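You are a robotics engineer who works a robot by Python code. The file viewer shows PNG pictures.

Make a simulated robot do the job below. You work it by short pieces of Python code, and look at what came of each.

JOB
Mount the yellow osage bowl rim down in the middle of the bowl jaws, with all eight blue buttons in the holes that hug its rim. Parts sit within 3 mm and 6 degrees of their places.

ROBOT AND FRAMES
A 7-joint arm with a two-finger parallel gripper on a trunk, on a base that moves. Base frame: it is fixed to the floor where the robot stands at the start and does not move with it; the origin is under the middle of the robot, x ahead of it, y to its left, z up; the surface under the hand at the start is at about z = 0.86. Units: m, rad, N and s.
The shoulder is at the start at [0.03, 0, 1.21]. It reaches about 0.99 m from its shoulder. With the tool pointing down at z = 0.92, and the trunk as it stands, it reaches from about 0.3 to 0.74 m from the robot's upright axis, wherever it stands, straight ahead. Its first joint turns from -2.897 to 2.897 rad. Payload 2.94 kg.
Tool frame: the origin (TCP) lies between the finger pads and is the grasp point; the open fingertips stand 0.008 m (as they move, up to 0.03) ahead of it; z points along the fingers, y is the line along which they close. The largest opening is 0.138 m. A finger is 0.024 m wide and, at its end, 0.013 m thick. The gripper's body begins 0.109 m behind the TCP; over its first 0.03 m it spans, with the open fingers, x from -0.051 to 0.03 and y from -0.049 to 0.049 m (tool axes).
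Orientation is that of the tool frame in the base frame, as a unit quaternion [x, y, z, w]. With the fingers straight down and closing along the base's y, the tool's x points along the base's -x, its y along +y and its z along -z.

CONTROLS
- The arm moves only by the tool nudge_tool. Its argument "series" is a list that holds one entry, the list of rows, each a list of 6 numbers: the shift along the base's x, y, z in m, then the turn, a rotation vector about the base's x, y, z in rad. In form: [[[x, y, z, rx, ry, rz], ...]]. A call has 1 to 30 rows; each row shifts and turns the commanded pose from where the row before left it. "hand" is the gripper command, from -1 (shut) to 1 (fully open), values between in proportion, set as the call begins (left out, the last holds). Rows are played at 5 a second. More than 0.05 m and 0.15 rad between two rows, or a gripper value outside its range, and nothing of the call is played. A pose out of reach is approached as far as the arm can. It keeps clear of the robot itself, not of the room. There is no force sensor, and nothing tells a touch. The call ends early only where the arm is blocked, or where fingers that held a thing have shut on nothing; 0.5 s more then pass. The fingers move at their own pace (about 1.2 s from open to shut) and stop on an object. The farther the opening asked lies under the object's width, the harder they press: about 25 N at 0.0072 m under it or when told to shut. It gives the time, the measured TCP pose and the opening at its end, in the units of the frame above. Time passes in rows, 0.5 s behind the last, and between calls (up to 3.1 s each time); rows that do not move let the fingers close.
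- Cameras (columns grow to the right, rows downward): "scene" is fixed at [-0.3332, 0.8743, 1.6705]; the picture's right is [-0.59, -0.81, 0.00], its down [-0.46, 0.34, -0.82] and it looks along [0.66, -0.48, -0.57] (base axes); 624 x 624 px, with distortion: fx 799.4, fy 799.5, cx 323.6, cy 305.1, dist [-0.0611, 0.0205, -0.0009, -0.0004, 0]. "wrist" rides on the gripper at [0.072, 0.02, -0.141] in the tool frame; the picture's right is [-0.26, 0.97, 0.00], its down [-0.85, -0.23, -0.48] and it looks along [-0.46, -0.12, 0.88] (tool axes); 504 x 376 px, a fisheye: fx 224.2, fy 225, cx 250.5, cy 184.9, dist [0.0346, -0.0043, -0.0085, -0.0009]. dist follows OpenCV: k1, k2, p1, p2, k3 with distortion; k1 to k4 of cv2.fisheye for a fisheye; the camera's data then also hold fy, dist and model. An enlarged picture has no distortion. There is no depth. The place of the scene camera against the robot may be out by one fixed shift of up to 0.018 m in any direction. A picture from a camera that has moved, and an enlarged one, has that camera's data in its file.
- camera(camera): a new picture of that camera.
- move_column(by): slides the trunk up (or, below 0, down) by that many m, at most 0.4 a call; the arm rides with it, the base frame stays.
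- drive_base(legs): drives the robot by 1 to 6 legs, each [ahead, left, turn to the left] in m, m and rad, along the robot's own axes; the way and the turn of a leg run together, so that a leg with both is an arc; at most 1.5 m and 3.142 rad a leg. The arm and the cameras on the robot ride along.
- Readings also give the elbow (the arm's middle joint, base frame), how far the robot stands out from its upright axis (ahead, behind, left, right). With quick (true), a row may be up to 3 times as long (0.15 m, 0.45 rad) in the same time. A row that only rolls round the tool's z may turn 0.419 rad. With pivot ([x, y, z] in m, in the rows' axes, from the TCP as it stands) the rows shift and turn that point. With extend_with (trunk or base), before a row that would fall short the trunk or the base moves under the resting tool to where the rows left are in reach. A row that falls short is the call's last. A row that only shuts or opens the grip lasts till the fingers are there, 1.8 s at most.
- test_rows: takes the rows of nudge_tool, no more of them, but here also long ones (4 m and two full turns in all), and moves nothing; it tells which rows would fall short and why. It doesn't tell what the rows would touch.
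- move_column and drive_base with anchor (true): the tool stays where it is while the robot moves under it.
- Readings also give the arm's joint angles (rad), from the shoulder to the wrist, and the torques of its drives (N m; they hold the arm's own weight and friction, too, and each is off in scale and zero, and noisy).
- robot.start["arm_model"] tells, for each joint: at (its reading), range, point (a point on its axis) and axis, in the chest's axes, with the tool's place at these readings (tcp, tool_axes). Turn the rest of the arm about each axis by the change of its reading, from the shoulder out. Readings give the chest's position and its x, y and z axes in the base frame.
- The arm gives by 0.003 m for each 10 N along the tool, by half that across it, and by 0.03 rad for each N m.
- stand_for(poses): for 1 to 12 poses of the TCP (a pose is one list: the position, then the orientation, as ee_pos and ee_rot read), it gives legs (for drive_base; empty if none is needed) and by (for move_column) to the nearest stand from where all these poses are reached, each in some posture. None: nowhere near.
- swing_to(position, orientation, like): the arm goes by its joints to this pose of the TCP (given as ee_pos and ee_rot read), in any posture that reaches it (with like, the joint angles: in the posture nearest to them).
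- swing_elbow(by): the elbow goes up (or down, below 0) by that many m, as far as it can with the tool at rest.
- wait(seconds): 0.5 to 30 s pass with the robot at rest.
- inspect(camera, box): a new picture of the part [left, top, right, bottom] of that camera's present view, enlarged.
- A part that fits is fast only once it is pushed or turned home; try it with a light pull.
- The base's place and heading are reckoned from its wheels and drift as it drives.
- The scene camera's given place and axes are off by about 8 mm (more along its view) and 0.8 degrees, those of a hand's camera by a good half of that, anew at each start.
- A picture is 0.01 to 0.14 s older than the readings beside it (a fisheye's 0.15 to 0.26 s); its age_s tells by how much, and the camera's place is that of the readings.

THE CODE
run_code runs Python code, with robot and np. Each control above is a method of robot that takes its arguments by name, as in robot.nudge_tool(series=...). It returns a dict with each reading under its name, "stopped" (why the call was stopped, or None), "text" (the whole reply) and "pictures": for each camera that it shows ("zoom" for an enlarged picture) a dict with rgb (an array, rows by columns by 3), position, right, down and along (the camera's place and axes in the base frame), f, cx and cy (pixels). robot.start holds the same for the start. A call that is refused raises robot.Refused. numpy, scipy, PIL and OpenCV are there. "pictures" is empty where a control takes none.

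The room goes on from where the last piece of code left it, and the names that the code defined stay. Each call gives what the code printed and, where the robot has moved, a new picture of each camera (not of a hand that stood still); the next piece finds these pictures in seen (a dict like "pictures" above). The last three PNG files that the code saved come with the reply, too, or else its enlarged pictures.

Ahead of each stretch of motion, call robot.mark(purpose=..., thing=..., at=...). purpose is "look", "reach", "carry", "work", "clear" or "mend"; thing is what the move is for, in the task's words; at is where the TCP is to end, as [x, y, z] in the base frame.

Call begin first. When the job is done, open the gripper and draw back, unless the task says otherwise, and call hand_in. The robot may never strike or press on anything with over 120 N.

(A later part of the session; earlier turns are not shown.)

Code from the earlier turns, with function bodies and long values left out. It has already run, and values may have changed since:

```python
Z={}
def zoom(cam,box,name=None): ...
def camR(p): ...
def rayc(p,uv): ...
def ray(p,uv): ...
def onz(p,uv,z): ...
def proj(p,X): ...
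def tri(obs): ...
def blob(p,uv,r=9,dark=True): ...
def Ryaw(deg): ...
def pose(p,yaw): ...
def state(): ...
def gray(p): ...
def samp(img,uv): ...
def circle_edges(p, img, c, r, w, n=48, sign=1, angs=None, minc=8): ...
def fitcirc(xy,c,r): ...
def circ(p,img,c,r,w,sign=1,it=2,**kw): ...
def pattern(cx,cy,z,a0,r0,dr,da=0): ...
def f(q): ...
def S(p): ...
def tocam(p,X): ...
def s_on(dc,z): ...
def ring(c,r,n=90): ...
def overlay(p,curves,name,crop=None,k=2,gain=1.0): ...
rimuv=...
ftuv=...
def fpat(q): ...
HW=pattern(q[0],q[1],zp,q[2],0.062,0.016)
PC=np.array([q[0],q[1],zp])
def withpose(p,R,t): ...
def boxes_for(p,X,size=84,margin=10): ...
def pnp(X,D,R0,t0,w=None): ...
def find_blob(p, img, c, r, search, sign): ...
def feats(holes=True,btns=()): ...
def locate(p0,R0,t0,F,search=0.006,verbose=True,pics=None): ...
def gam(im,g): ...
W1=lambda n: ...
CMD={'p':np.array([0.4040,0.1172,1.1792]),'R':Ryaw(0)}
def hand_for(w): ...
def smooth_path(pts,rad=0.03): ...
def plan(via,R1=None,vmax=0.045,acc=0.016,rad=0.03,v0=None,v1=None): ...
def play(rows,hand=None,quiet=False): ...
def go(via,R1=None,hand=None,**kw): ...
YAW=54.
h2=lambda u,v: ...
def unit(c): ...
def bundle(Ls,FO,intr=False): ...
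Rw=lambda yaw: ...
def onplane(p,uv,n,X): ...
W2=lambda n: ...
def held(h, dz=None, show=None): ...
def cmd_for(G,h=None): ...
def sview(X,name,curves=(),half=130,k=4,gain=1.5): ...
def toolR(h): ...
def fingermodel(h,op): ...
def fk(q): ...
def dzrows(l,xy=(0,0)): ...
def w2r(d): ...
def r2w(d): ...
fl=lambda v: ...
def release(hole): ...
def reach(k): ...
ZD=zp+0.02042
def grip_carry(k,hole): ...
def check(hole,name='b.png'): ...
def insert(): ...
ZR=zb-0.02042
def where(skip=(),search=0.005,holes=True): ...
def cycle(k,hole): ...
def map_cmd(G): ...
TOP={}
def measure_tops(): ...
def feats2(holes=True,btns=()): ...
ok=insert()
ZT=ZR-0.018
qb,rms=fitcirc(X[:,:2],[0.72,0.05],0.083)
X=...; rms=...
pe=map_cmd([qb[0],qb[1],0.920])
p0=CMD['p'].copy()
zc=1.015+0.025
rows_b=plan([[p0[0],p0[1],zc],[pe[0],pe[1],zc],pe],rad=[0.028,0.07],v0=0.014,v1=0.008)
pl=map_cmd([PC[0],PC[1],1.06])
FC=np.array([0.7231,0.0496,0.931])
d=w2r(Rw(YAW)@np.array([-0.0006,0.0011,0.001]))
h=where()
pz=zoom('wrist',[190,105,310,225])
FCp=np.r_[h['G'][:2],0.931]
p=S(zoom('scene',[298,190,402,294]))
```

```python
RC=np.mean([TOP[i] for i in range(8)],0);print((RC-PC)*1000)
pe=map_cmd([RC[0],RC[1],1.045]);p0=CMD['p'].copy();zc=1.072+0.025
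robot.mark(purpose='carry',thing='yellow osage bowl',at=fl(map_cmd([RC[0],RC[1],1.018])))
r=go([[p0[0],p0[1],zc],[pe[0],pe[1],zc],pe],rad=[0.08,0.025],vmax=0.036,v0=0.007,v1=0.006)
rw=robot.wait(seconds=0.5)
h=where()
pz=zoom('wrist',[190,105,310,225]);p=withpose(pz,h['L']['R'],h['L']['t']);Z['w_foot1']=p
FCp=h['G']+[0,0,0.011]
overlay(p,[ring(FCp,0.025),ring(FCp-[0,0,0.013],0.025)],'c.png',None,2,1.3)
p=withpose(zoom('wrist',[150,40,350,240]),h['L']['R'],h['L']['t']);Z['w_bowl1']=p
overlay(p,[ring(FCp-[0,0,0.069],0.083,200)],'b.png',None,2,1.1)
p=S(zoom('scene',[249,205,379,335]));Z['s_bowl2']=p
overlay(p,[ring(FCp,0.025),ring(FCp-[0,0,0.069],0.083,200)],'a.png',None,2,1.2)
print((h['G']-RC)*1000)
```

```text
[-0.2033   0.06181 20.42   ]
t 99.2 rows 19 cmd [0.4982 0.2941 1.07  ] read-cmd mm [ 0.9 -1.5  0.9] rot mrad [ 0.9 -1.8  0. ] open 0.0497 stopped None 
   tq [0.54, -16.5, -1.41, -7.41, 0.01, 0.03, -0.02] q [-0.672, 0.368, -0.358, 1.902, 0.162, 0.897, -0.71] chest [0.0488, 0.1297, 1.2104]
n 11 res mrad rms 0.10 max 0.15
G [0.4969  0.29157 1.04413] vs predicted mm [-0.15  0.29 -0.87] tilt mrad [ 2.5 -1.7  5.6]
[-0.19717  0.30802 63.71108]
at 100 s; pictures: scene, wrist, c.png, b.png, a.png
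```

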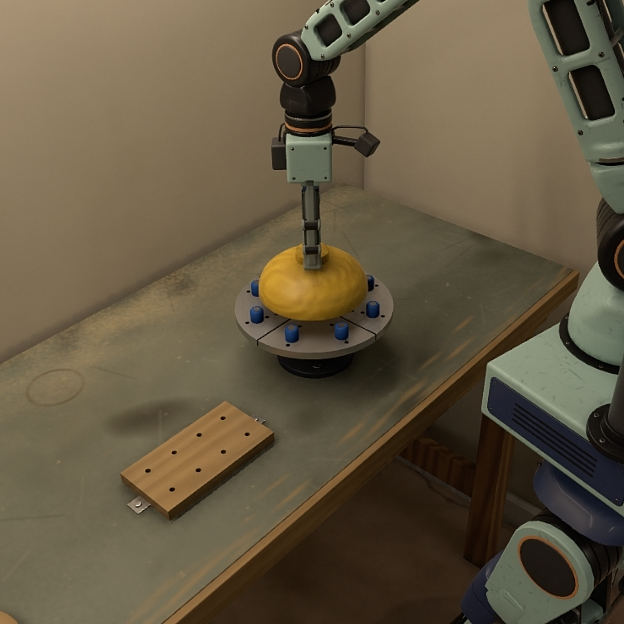

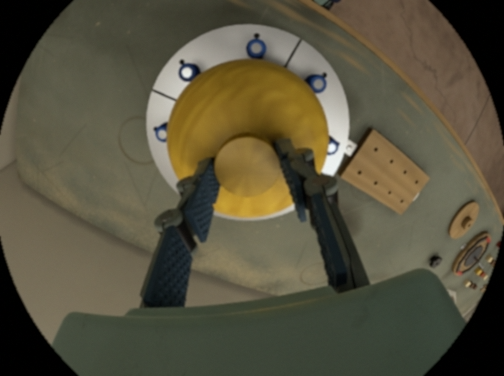

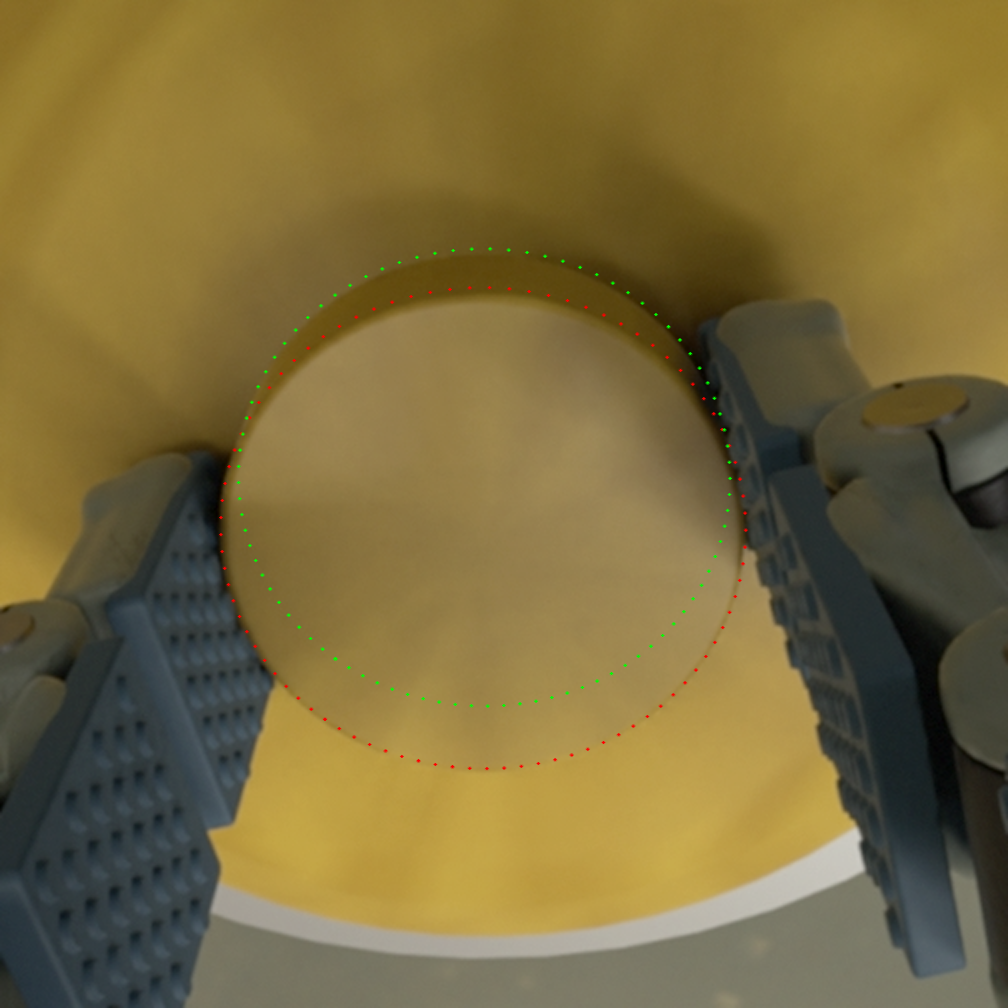

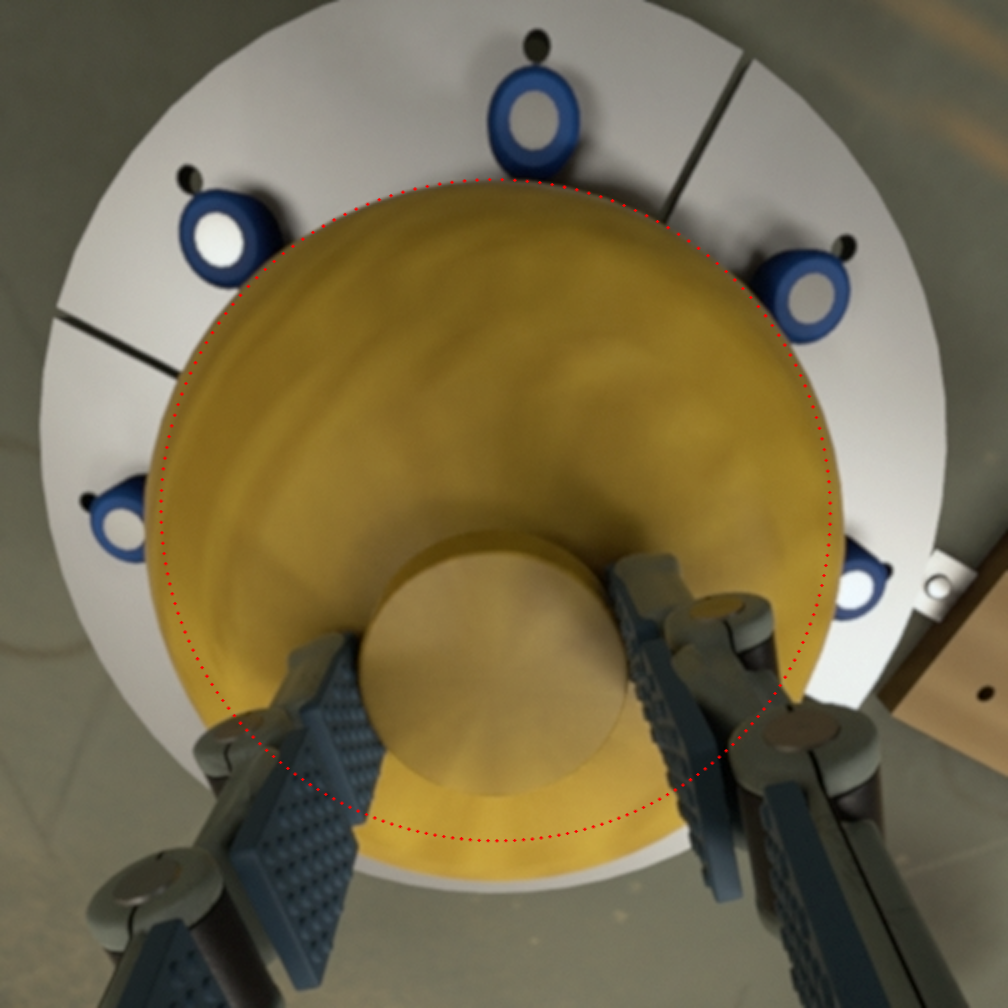

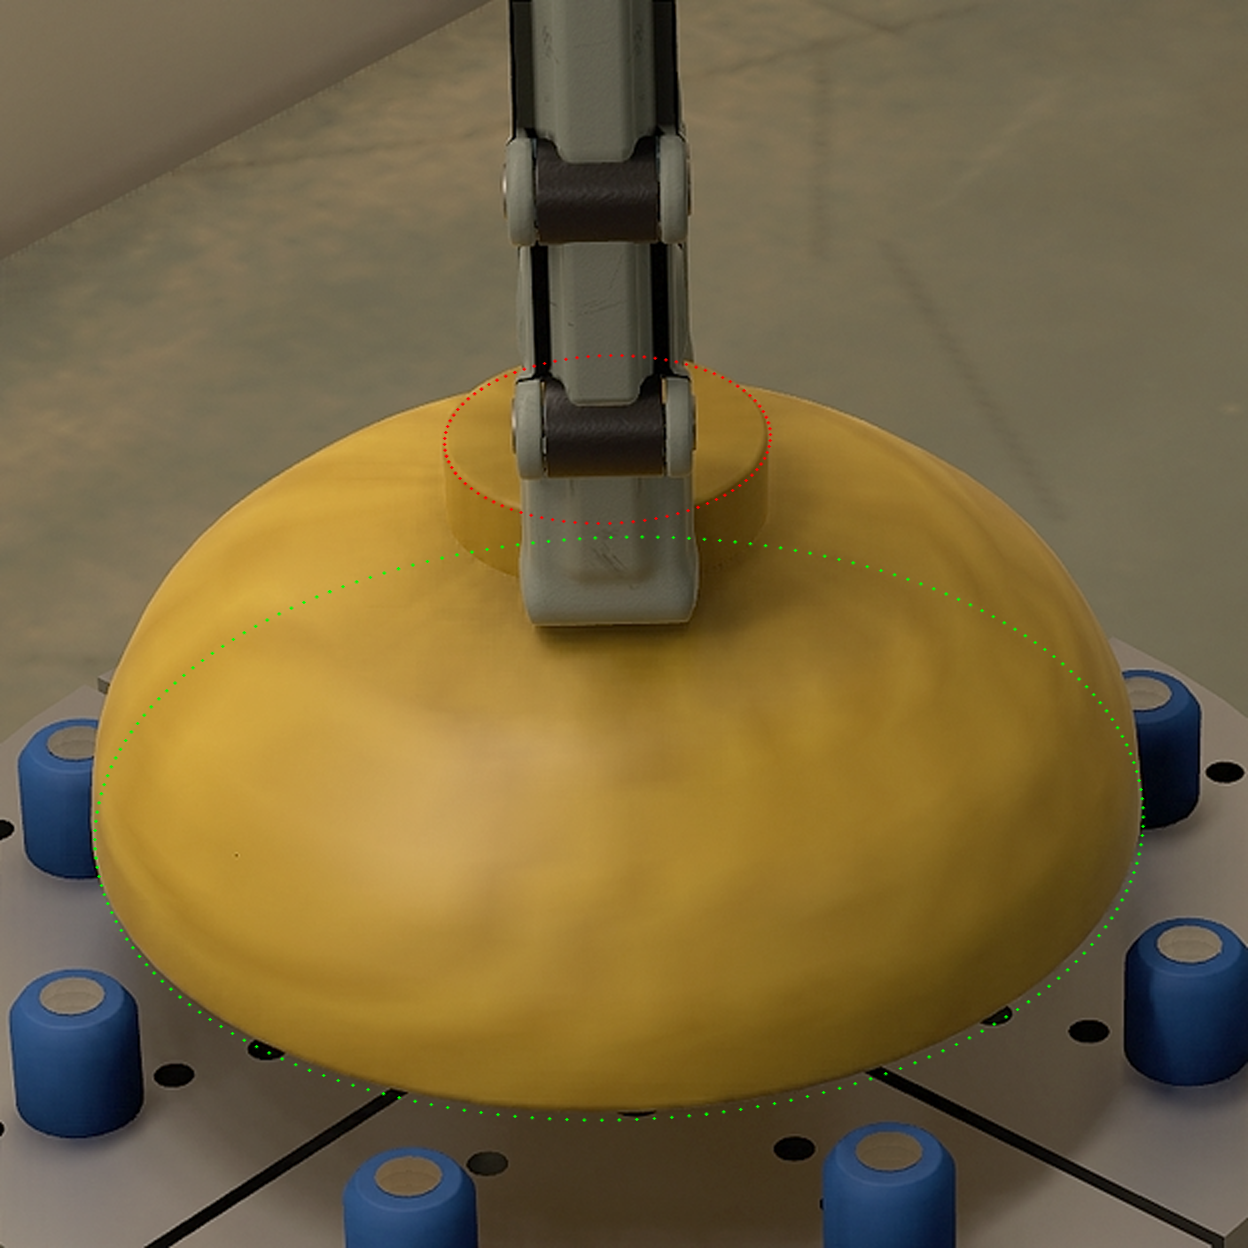

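```python
r=play(dzrows([-3,-4,-5,-6,-6,-4,-2],w2r([0.0,-0.0005,0])[:2]))
rw=robot.wait(seconds=0.5);print(rw['ee_pos'],rw['joint torques'])
h=where();print((h['G']-RC)*1000)
p=withpose(zoom('wrist',[150,40,350,240]),h['L']['R'],h['L']['t'])
overlay(p,[ring(PC,0.083,200)],'b.png',None,2,1.1)
p=S(zoom('scene',[244,215,384,355]))
overlay(p,[ring(PC+[0,0,0.068],0.025),ring(PC,0.083,200)],'a.png',None,2,1.2)
```

```text
t 101.4 rows 7 cmd [0.4982 0.2936 1.04  ] read-cmd mm [ 0.8 -1.5  4.3] rot mrad [ 0.9 -1.8  2.7] open 0.0497 stopped None 
   tq [0.21, -12.49, -1.37, -4.33, -0.18, -0.43, 0.13] q [-0.654, 0.412, -0.342, 1.929, 0.183, 0.829, -0.731] chest [0.0496, 0.1309, 1.2093]
[0.499, 0.2921, 1.0442] [0.97, -12.73, -1.09, -4.94, 0.06, -0.09, -0.1]
n 13 res mrad rms 0.27 max 0.59
G [0.49706 0.2903  1.01788] vs predicted mm [ 0.01 -0.48  2.88] tilt mrad [ 5.1 -2.4  6.1]
[-0.03768 -0.96021 37.46186]
at 102 s; pictures: scene, wrist, b.png, a.png
```

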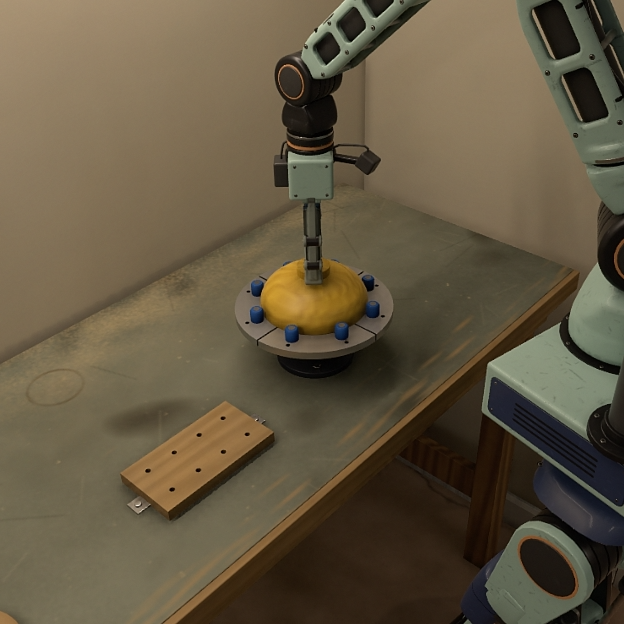

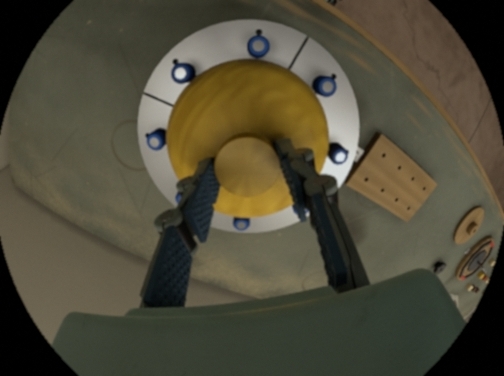

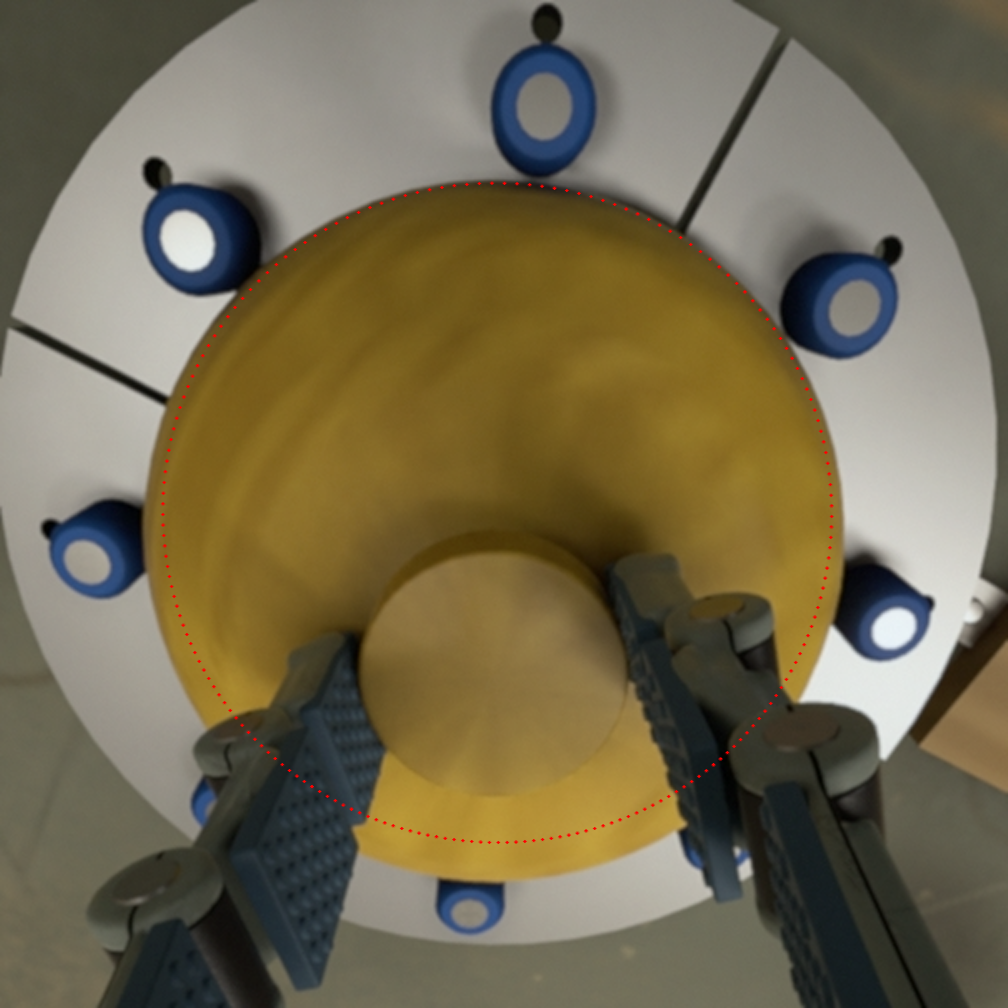

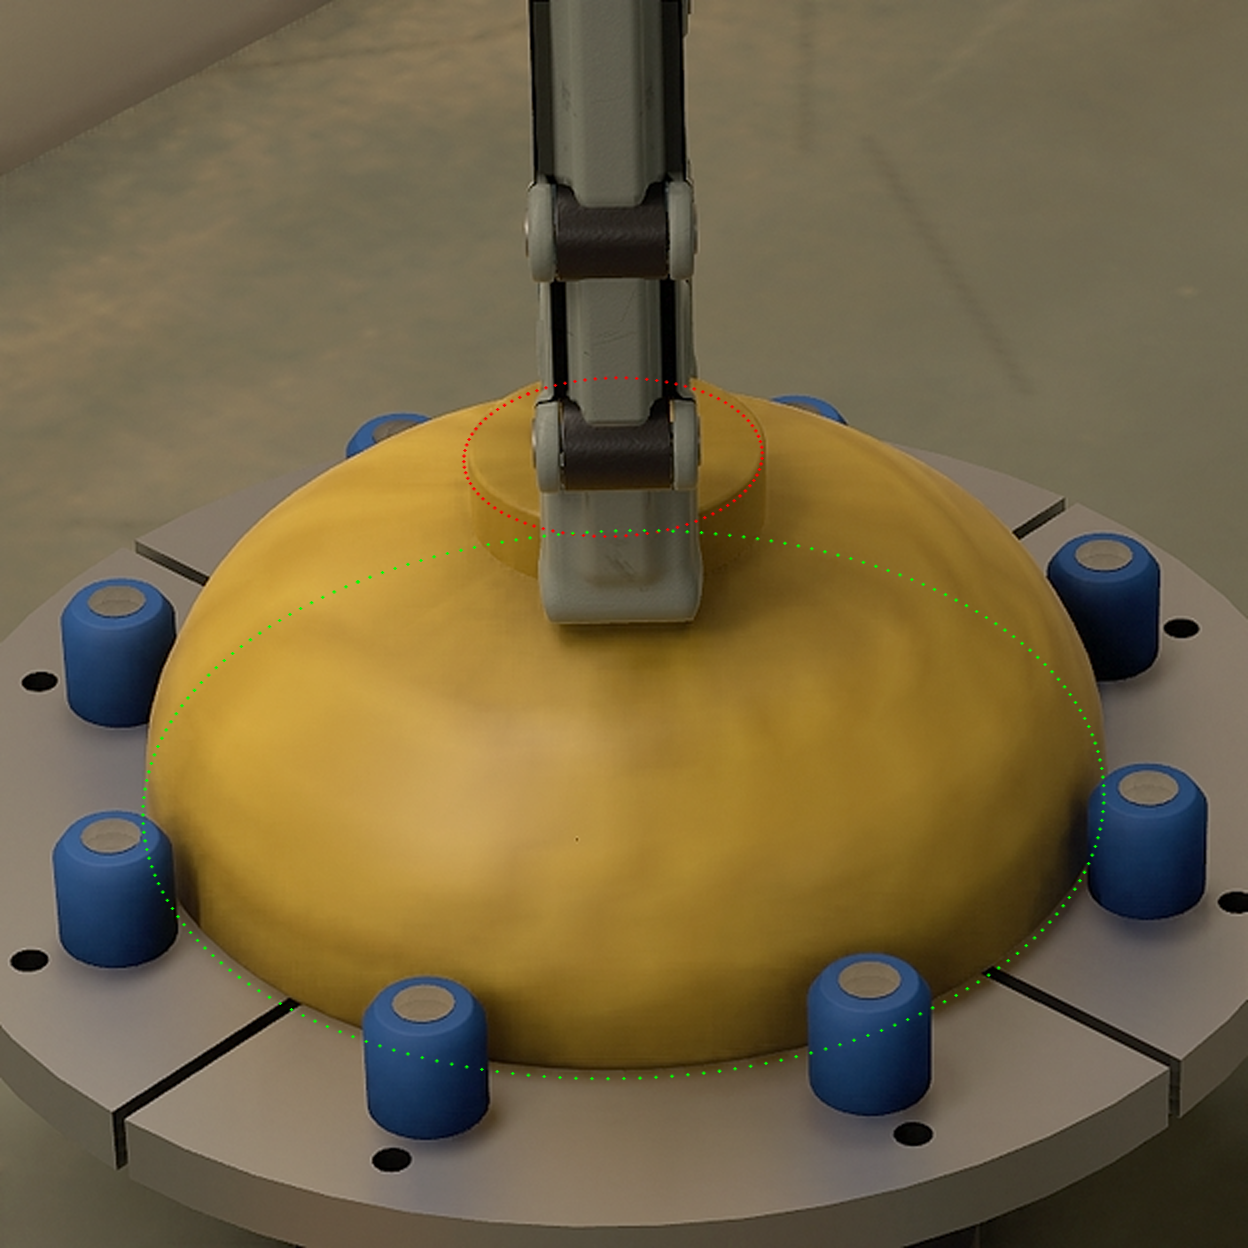

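```python
pe=CMD['p']+[-0.02,-0.01,0.11]
robot.mark(purpose='clear',thing='yellow osage bowl',at=fl(pe))
R=plan([CMD['p']+[0,0,0.05],pe],v0=0.012)
r=play(np.vstack([np.zeros(6),R]),hand=hand_for(0.09))
rw=robot.wait(seconds=0.5)
measure_tops()
h=where()
pw=withpose(zoom('wrist',[165,25,335,195]),h['L']['R'],h['L']['t'])
overlay(pw,[ring(PC+[0,0,0.069],0.025),np.vstack([ring(np.r_[HW[i,2,:2],ZD],0.005,16) for i in range(8)])],'b.png',None,2,1.1)
p=S(zoom('scene',[244,215,384,355]))
overlay(p,[ring(PC+[0,0,0.069],0.025),ring(PC,0.083,200)],'a.png',None,2,1.2)
print([(n,round(float(e),2)) for n,e in zip(h['L']['names'],h['L']['e'])])
```

```text
t 104.3 rows 7 cmd [0.4782 0.2836 1.15  ] read-cmd mm [-0.1 -1.3  1.3] rot mrad [-3.6 -1.8  0. ] open 0.0897 stopped None 
   tq [0.41, -12.64, -0.53, -7.95, 0.06, 0.14, -0.03] q [-0.686, 0.197, -0.361, 1.871, 0.075, 1.087, -0.648] chest [0.0501, 0.131, 1.2091]
top 1 hidden
top 0 hidden
top 2 [-0.06  0.09  0.  ] 5.01 0.029
top 7 [-0.37 -0.07  0.  ] 5.01 0.034
top 3 [-0.37  0.17  0.  ] 5.03 0.032
top 6 [-0.16 -0.12  0.  ] 5.01 0.025
top 4 [-0.17 -0.26  0.  ] 5.01 0.026
top 5 [-0.43  0.09  0.  ] 5.0 0.028
n 14 res mrad rms 0.21 max 0.33
G [0.47651 0.2789  1.12489] vs predicted mm [-0.71 -1.59 -0.11] tilt mrad [-1.5  2.2  6. ]
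[(('T', 7), 0.23), (('T', 6), 0.25), (('h', 2, 3), 0.32), (('T', 2), 0.28), (('T', 3), 0.1), (('R', 0), 0.12), (('R', 1), 0.14), (('R', 2), 0.16), (('R', 3), 0.08), (('T', 0), 0.13), (('T', 1), 0.28), (('h', 4, 3), 0.12), (('T', 4), 0.23), (('h', 3, 3), 0.33)]
at 105 s; pictures: scene, wrist, b.png, a.png
```

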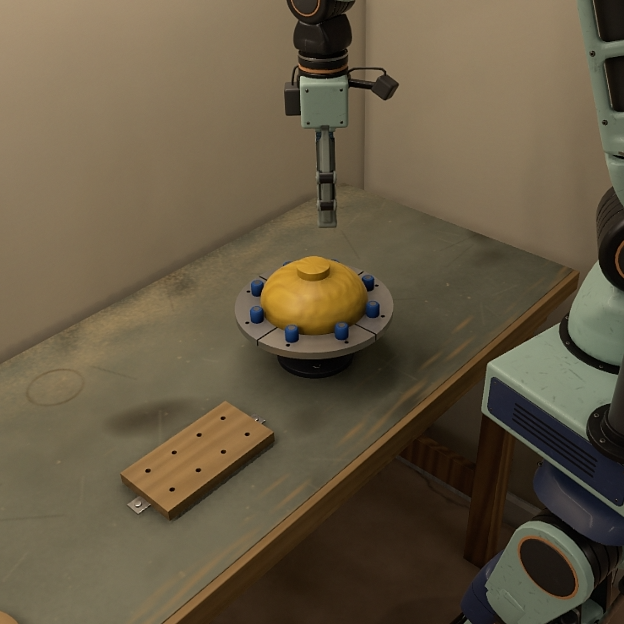

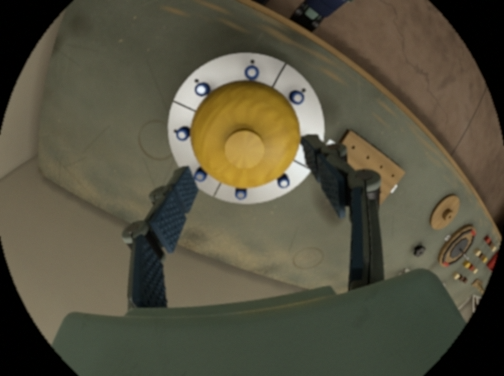

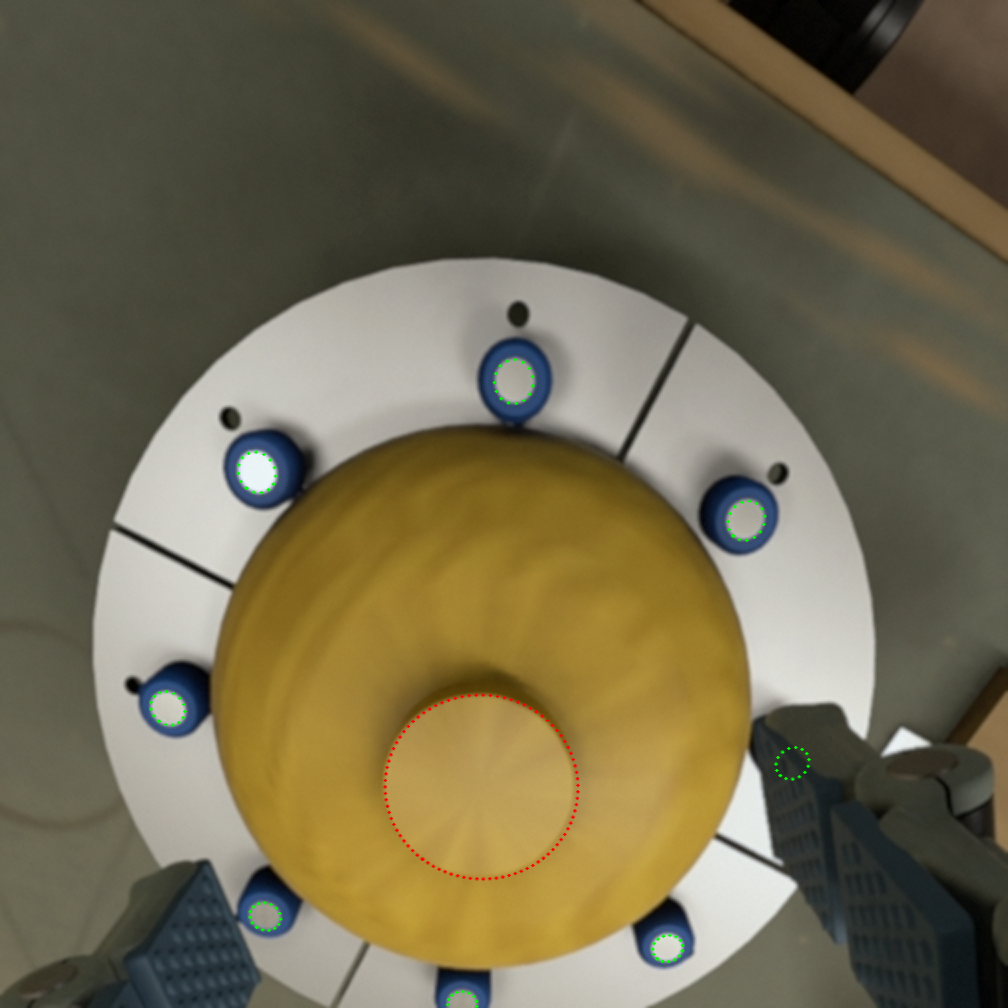

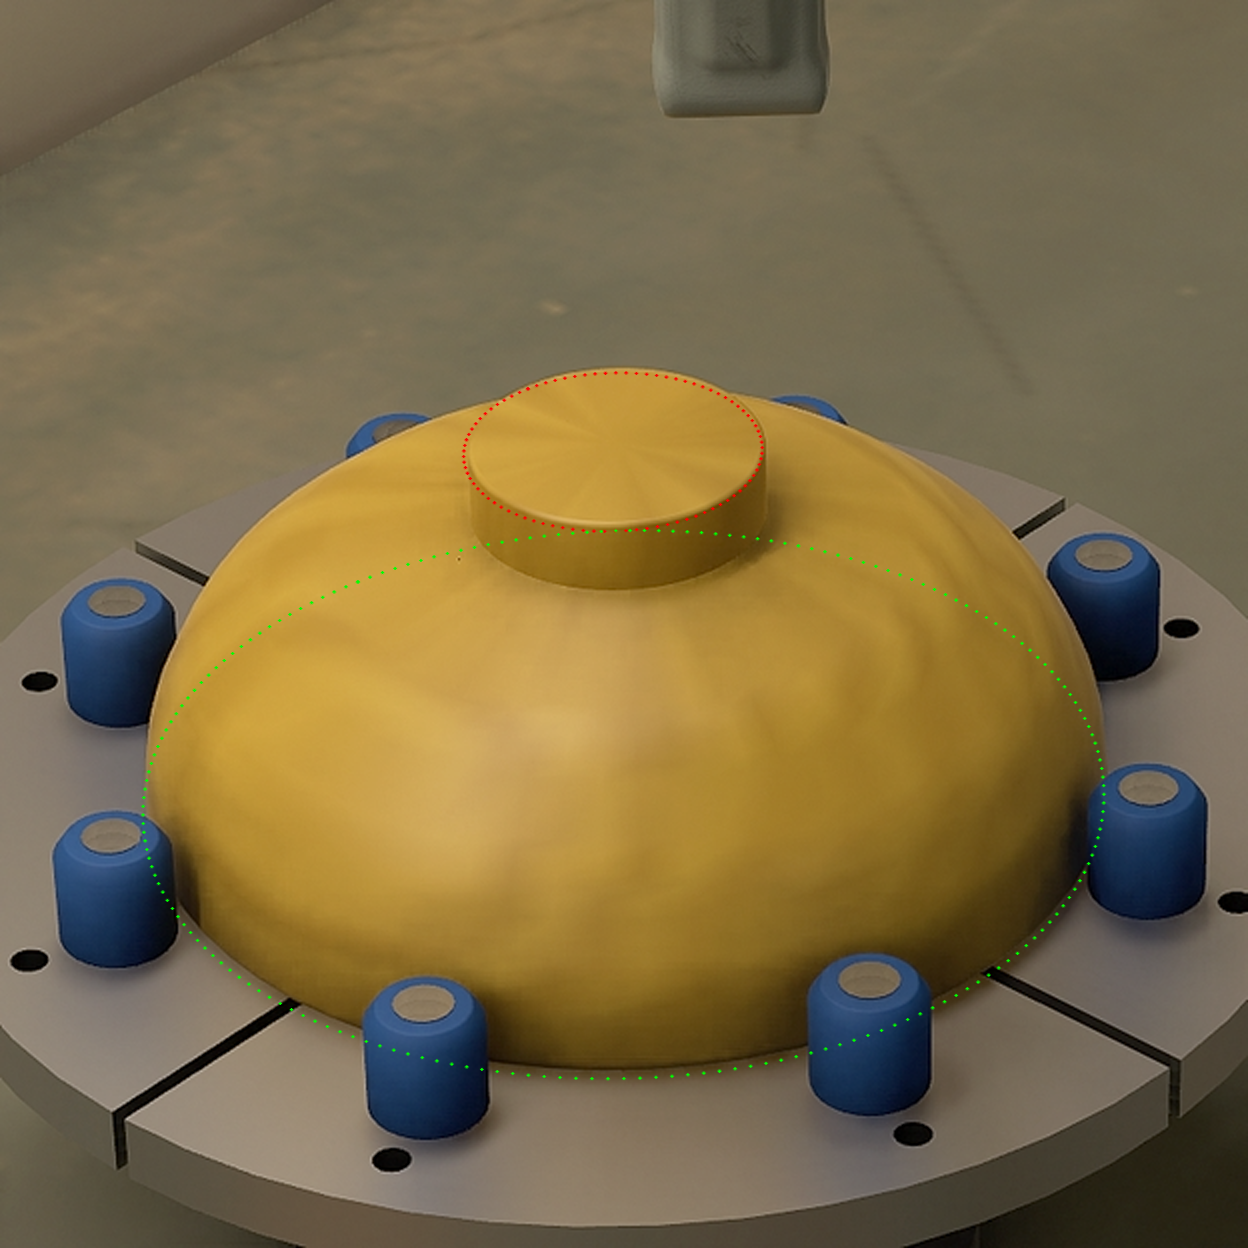

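Request:
hand_in()

```text
Handed in.
```

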